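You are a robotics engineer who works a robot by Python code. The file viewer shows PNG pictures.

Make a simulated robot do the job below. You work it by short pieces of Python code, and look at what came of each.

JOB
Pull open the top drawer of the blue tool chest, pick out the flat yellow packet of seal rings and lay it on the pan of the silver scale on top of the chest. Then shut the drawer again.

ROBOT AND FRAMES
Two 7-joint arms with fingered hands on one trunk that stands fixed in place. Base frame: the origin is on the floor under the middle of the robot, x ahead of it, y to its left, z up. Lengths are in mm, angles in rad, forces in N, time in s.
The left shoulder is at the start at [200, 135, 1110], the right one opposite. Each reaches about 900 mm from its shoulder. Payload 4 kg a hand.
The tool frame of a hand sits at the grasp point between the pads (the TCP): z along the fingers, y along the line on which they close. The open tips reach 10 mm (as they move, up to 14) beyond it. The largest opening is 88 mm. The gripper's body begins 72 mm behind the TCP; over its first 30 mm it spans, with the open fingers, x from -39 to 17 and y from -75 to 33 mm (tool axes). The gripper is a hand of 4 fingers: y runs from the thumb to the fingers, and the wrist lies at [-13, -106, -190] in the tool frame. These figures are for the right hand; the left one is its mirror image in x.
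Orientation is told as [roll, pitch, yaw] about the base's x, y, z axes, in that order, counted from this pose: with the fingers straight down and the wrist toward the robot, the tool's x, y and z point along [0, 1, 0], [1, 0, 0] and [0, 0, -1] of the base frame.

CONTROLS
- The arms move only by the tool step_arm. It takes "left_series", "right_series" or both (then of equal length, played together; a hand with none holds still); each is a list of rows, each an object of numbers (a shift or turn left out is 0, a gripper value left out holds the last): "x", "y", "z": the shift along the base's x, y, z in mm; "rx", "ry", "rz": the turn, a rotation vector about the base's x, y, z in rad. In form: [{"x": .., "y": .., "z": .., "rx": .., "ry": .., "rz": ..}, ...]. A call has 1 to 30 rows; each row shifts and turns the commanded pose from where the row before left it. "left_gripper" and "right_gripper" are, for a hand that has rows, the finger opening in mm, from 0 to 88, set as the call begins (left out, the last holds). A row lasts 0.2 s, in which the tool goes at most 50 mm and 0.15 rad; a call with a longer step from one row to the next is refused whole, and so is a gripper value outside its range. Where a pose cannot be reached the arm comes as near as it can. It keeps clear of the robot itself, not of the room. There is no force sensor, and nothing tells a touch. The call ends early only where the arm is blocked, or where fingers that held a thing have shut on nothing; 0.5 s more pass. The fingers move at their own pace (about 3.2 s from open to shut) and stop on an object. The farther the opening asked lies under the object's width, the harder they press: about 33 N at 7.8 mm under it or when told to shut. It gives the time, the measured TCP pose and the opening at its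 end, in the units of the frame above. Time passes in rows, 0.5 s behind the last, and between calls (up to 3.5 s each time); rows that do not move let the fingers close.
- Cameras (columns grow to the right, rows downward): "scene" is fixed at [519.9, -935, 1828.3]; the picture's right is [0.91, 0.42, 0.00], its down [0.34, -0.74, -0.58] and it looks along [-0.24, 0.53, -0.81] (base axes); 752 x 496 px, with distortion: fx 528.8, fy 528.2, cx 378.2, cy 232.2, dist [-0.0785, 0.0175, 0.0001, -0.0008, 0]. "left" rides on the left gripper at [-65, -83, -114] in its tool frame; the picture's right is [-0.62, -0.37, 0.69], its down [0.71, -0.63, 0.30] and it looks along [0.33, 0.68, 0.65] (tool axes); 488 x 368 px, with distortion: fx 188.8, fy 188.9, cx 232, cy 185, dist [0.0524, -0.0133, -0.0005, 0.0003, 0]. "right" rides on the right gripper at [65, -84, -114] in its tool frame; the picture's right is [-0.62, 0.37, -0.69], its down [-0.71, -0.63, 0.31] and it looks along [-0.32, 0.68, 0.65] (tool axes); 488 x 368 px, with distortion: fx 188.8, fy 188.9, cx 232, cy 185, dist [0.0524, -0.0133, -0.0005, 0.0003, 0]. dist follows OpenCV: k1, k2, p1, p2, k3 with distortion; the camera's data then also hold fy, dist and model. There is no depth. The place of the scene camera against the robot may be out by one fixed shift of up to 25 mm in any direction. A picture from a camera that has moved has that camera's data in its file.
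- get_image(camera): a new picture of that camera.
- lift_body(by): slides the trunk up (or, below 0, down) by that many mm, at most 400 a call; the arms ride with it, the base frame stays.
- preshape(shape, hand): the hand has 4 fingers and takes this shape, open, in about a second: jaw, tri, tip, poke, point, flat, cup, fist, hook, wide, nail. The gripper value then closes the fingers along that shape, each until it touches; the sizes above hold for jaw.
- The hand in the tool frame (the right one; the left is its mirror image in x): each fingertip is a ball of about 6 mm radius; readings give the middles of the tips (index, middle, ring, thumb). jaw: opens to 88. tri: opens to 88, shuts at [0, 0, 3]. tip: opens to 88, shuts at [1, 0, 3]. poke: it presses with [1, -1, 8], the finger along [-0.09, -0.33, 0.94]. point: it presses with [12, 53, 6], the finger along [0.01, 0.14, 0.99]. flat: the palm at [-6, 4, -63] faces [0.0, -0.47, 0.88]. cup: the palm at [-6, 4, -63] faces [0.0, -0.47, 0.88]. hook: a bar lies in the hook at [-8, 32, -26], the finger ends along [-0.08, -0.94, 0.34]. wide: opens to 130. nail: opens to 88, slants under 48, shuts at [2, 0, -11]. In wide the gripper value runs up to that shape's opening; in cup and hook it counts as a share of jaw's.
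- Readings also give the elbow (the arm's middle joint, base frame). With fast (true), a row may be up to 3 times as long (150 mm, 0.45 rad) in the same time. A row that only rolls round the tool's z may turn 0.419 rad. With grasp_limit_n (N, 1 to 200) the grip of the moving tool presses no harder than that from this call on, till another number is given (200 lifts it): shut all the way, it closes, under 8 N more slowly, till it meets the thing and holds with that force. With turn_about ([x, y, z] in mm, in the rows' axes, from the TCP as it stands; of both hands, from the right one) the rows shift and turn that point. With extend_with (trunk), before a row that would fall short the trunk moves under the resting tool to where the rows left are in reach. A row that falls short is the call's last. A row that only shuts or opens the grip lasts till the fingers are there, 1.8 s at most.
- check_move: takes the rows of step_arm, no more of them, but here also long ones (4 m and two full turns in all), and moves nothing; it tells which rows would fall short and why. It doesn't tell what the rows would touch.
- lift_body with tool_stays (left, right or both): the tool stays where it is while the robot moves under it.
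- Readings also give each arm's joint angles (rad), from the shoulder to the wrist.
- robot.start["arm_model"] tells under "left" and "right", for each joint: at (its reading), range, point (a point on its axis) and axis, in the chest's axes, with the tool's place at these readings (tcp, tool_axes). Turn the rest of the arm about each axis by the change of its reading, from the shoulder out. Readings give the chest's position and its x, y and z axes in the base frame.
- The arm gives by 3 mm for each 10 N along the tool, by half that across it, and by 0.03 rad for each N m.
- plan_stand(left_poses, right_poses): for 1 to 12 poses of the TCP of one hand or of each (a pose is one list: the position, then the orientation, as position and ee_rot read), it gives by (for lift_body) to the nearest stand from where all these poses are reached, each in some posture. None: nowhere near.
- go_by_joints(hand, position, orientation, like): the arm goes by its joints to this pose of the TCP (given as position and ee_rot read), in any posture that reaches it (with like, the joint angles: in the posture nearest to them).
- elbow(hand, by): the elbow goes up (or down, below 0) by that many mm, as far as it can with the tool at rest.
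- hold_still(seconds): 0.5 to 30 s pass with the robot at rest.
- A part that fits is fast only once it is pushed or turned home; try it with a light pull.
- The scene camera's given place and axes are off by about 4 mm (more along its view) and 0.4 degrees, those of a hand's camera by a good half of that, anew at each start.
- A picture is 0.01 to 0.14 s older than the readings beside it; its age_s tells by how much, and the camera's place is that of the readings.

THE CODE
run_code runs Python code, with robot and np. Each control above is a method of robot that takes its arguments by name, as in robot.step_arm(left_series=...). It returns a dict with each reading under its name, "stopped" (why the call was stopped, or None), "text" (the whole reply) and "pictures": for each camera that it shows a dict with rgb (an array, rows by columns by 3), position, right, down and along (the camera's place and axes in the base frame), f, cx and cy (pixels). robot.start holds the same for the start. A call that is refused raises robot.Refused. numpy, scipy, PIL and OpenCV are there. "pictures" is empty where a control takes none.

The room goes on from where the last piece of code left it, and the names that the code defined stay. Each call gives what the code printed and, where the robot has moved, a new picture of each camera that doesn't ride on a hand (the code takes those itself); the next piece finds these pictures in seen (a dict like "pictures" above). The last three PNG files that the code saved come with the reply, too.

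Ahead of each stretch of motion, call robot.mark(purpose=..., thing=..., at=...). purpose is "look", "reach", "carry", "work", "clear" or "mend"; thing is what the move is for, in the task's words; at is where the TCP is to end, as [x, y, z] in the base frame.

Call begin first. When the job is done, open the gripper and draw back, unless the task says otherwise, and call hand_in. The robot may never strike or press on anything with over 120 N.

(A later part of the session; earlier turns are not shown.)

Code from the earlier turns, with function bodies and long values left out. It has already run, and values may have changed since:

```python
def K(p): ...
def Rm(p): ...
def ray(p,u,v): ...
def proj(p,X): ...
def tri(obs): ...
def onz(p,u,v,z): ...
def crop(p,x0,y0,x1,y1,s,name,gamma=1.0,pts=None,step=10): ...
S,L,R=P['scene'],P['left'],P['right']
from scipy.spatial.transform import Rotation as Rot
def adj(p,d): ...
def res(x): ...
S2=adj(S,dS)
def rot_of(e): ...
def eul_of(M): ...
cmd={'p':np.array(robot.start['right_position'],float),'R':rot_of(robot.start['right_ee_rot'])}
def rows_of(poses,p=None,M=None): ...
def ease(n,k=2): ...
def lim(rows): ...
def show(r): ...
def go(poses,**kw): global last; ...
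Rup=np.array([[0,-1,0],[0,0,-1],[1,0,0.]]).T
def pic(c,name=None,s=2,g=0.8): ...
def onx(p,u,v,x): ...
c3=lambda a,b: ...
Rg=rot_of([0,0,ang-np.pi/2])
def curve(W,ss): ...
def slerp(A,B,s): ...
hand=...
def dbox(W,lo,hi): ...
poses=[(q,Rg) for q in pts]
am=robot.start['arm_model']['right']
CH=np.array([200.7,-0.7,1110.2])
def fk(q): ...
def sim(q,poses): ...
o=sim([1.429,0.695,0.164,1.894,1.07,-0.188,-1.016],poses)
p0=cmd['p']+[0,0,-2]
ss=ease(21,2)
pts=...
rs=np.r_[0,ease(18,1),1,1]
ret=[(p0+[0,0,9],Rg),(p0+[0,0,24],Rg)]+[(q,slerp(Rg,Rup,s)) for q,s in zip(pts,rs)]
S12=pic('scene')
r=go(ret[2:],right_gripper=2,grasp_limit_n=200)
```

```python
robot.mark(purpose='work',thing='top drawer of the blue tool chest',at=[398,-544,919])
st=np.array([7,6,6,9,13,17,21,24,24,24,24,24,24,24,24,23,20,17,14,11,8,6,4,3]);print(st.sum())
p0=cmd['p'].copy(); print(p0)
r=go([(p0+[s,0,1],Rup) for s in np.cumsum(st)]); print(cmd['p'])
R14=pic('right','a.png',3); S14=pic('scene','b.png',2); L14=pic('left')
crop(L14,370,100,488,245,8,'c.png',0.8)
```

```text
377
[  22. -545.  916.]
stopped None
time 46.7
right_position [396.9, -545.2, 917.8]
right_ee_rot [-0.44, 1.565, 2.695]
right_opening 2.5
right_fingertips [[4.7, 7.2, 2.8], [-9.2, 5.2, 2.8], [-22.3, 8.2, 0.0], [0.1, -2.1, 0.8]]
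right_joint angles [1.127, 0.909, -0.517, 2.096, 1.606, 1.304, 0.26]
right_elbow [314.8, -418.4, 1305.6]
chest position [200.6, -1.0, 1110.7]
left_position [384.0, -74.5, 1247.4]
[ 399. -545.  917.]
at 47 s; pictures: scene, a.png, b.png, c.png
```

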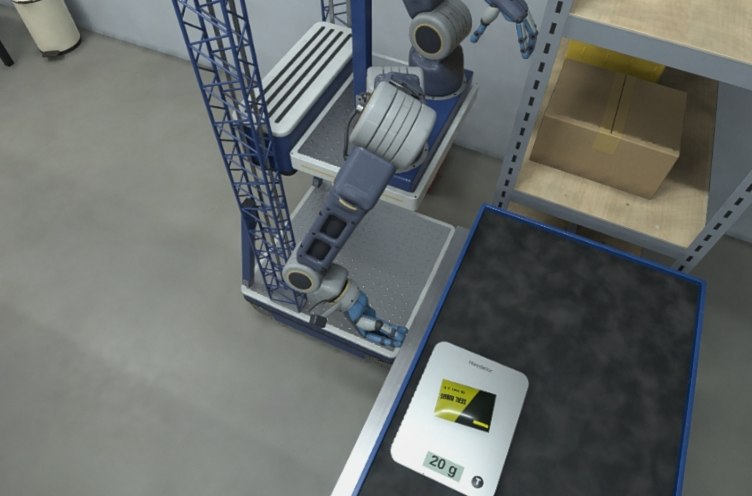

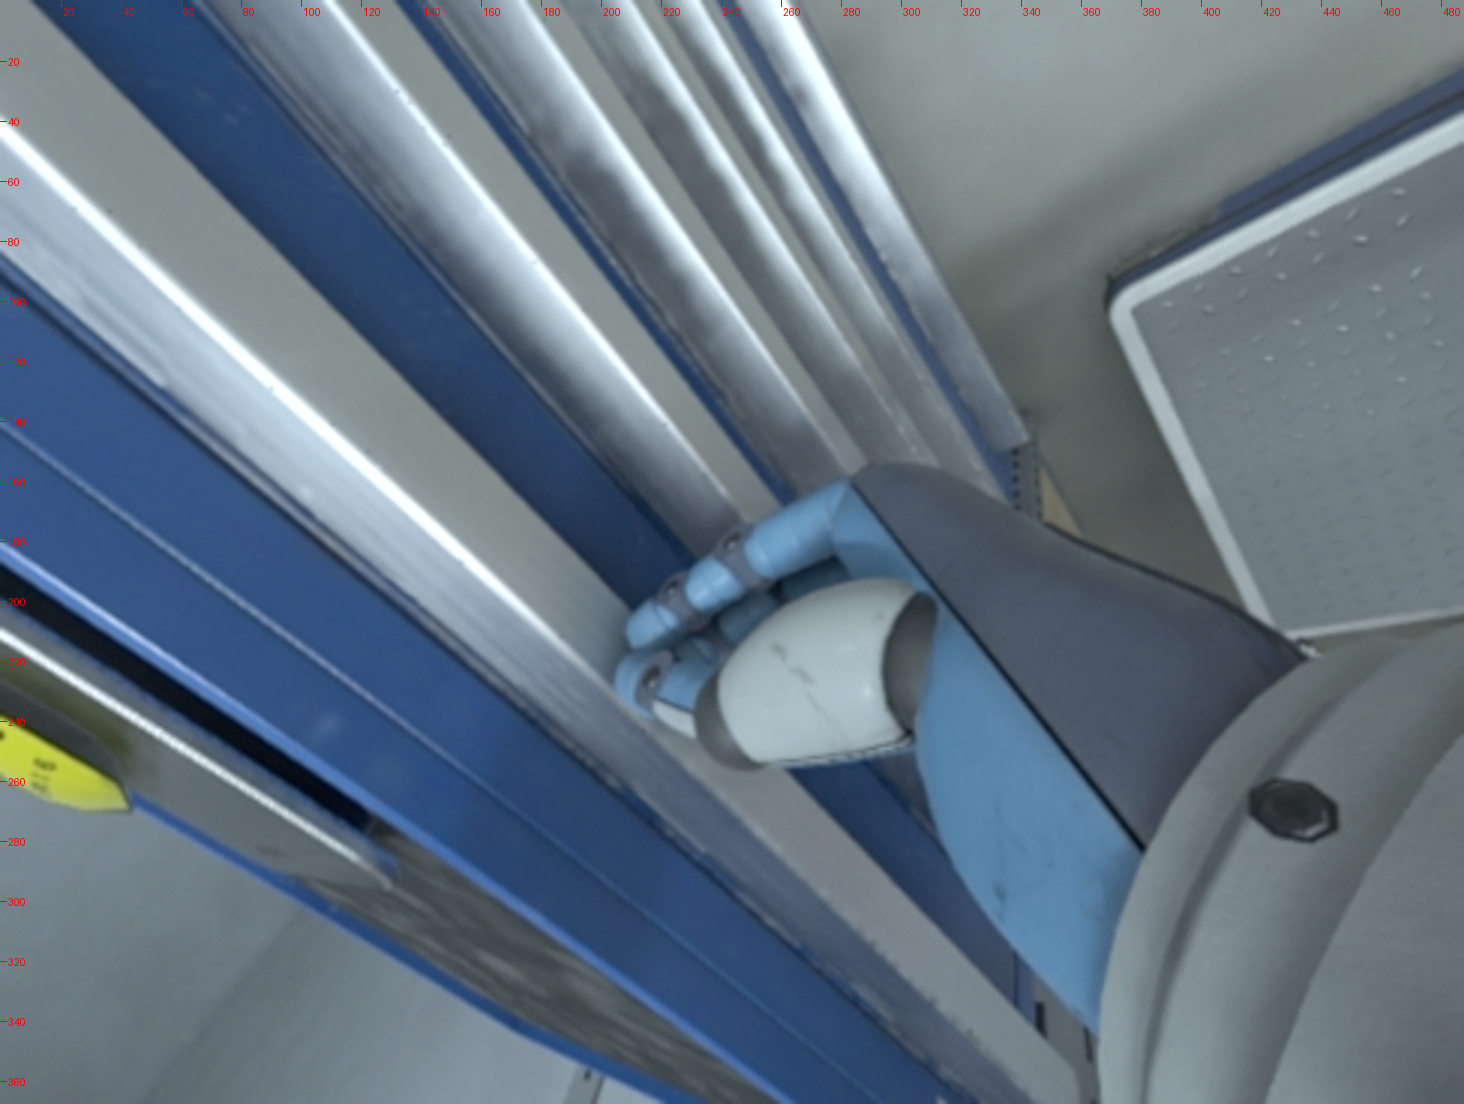

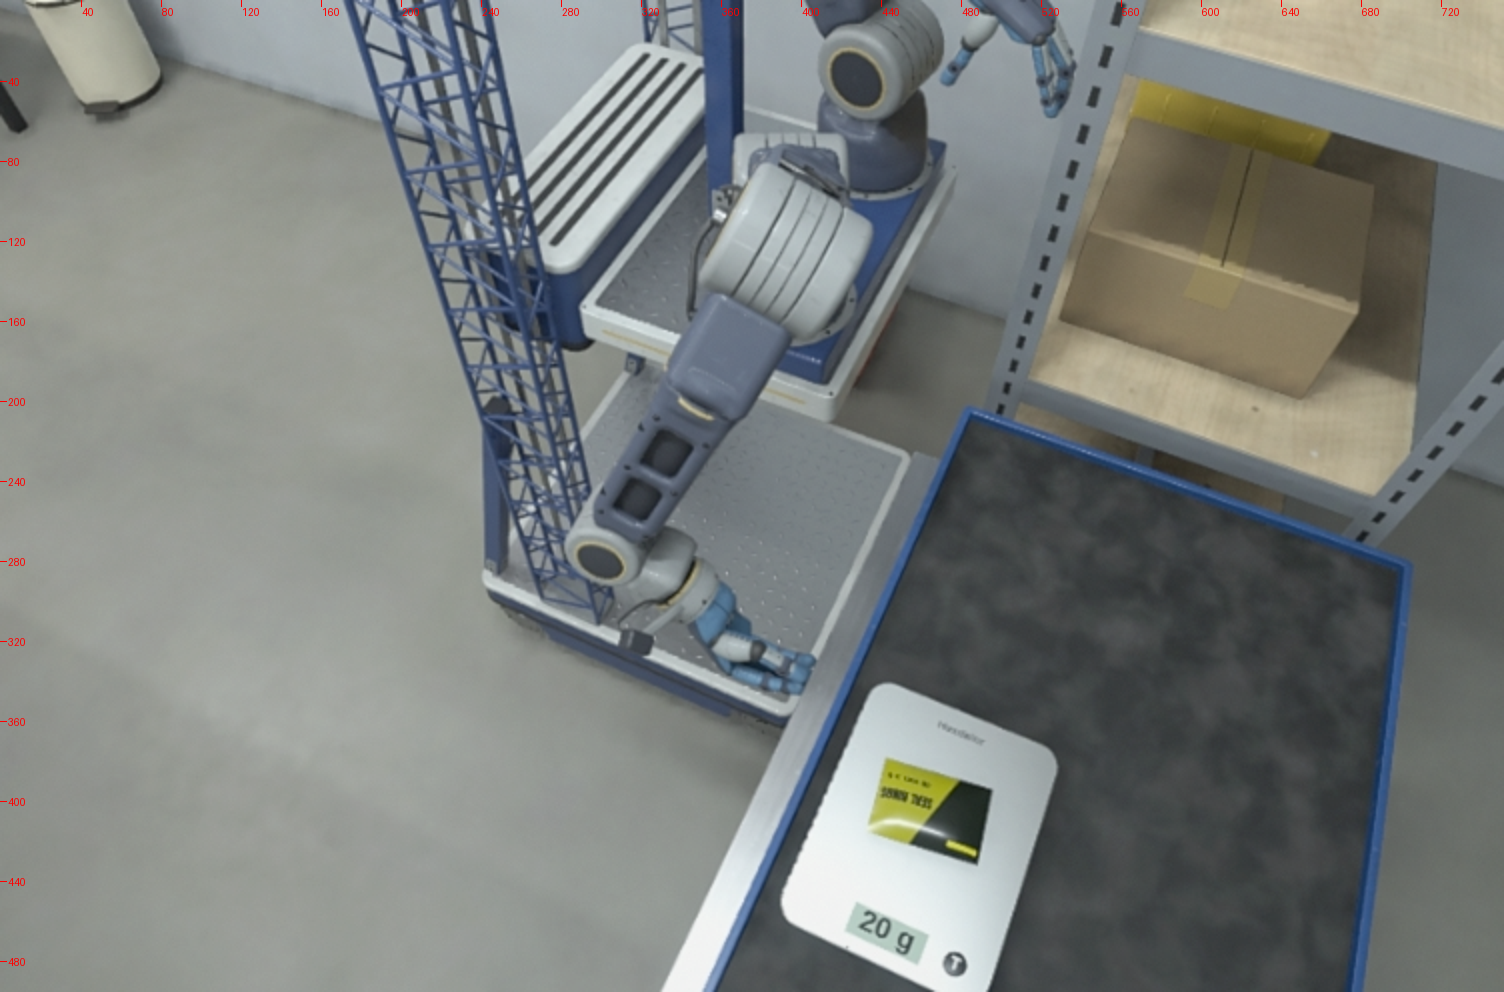

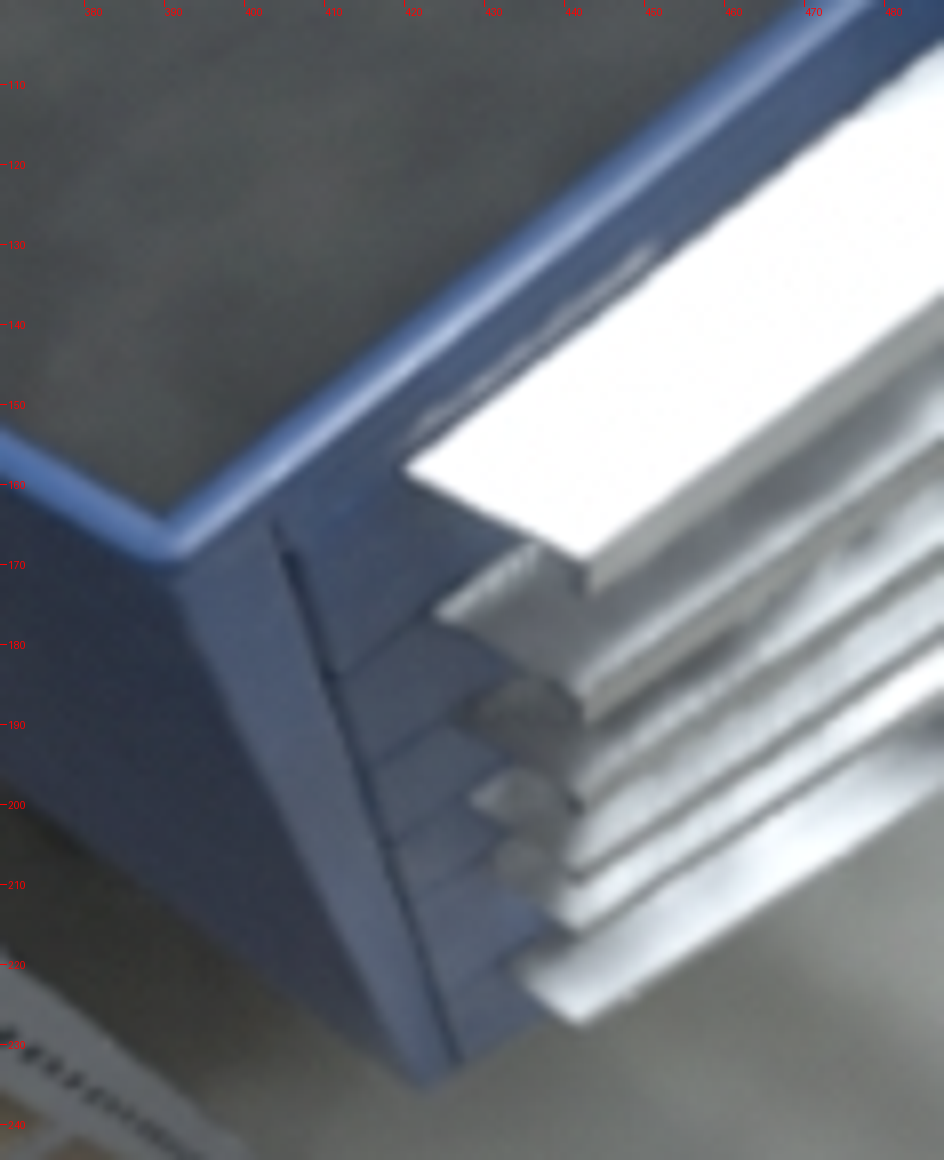

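```python
robot.mark(purpose='clear',thing='top drawer of the blue tool chest',at=[270,-544,975])
p0=cmd['p'].copy()
r=go([(p0+[-130*s,0,56*s*s],Rup) for s in ease(11,2)],right_gripper=88)
R15=pic('right','a.png',2); S15=pic('scene','b.png',2); L15=pic('left')
crop(L15,370,100,488,245,6,'c.png',0.8)
def edge(p,v):
    g=np.asarray(p['rgb'],float).mean(2)[v]; u0=int(330+(495-v)*0.472); seg=g[u0-7:u0+8]; d=np.clip(np.diff(seg),0,None)**2
    return u0-7+.5+(d*np.arange(len(d))).sum()/d.sum()
print([round(edge(S15,v)-edge(S,v),2) for v in range(440,495,6)])
```

```text
stopped None
time 49.4
right_position [269.3, -544.2, 975.1]
right_ee_rot [-0.671, 1.565, 2.468]
right_opening 81.9
right_fingertips [[5.6, 45.8, 2.4], [-9.0, 50.1, 2.9], [-24.2, 50.1, 0.3], [0.1, -49.4, 0.3]]
right_joint angles [1.325, 0.829, -0.686, 2.059, 1.312, 1.485, 0.255]
right_elbow [245.2, -417.8, 1330.7]
chest position [200.7, -0.9, 1110.0]
left_position [384.1, -74.4, 1247.4]
[np.float64(-0.02), np.float64(0.0), np.float64(0.01), np.float64(-0.04), np.float64(0.01), np.float64(-0.0), np.float64(-0.01), np.float64(0.01), np.float64(-0.0), np.float64(0.01)]
at 49 s; pictures: scene, a.png, b.png, c.png
```

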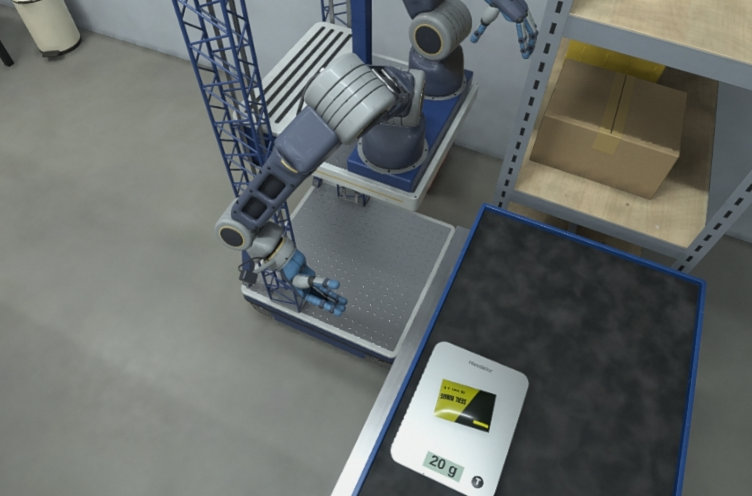

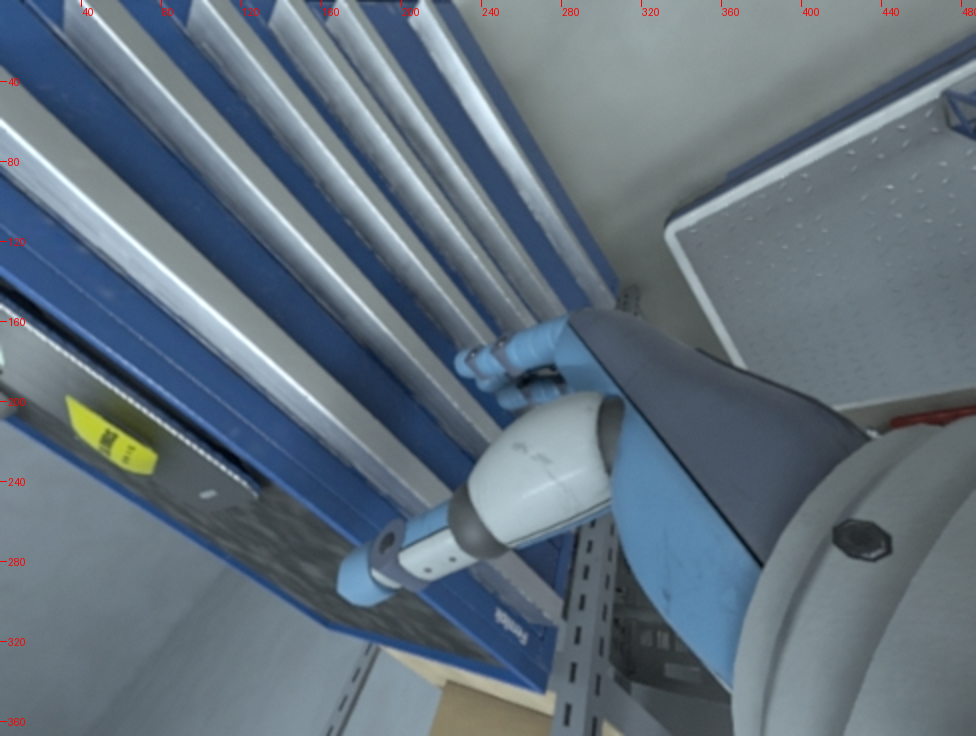

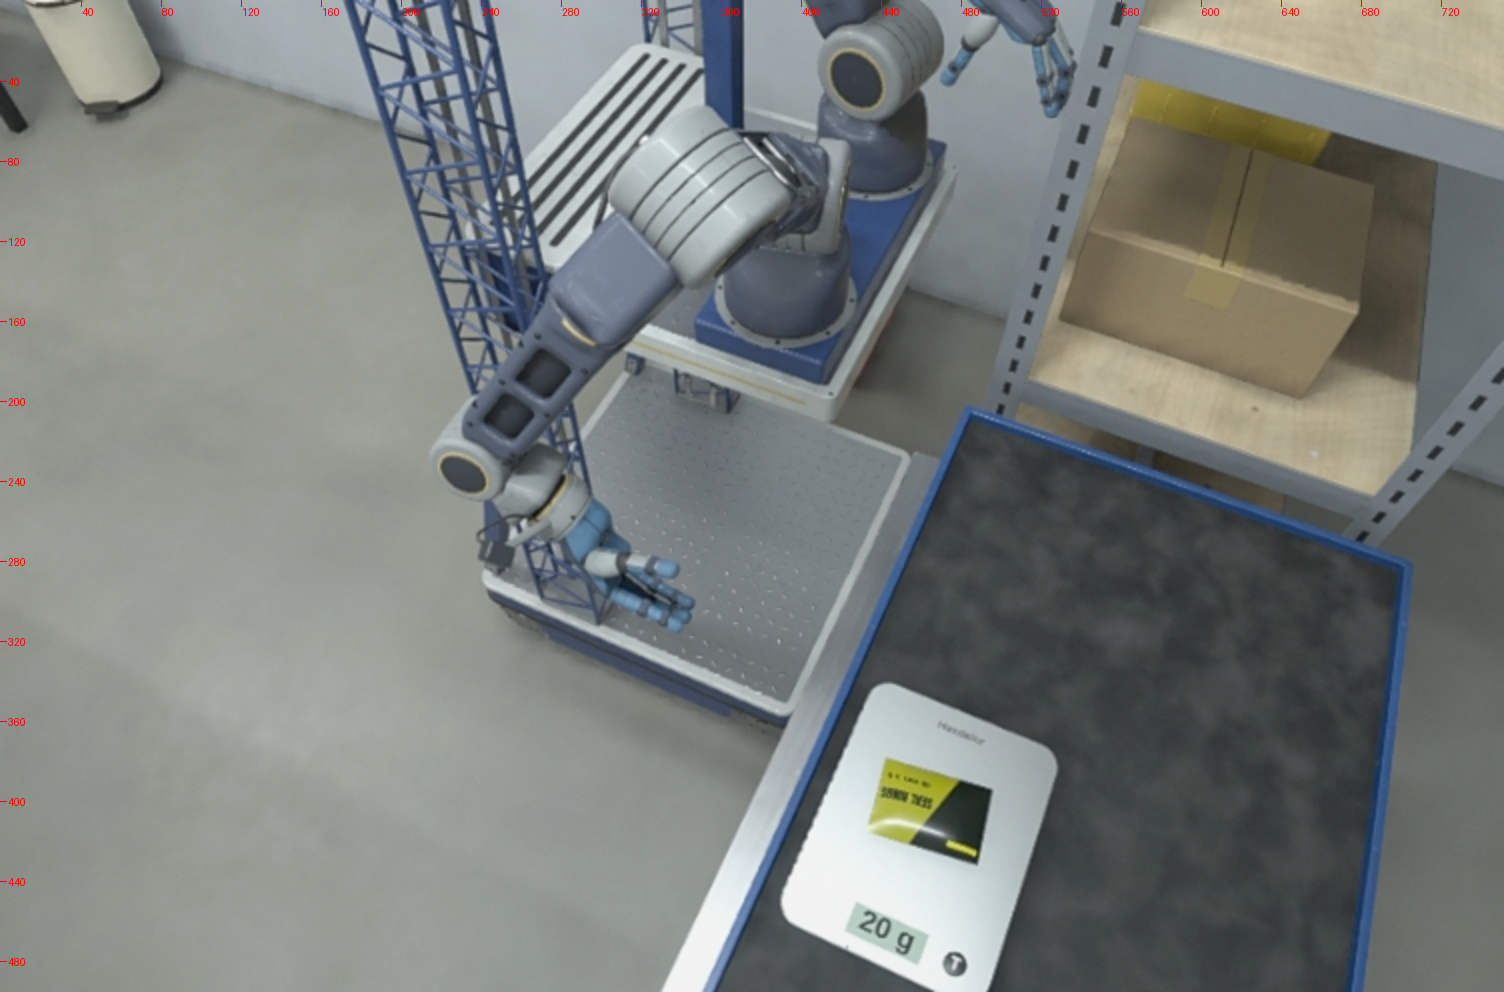

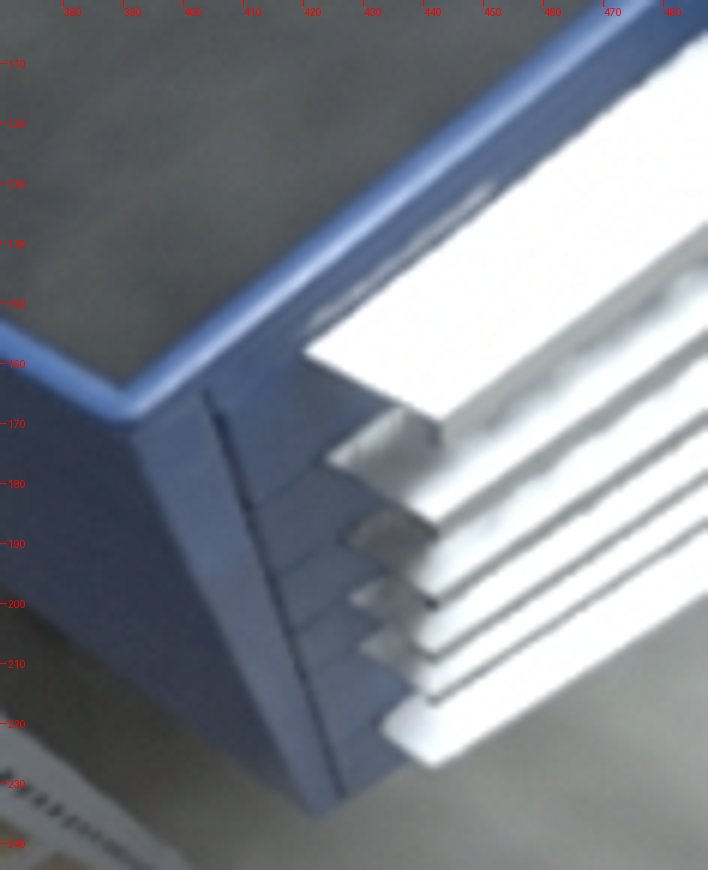

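Request:
hand_in()

```text
Handed in.
```

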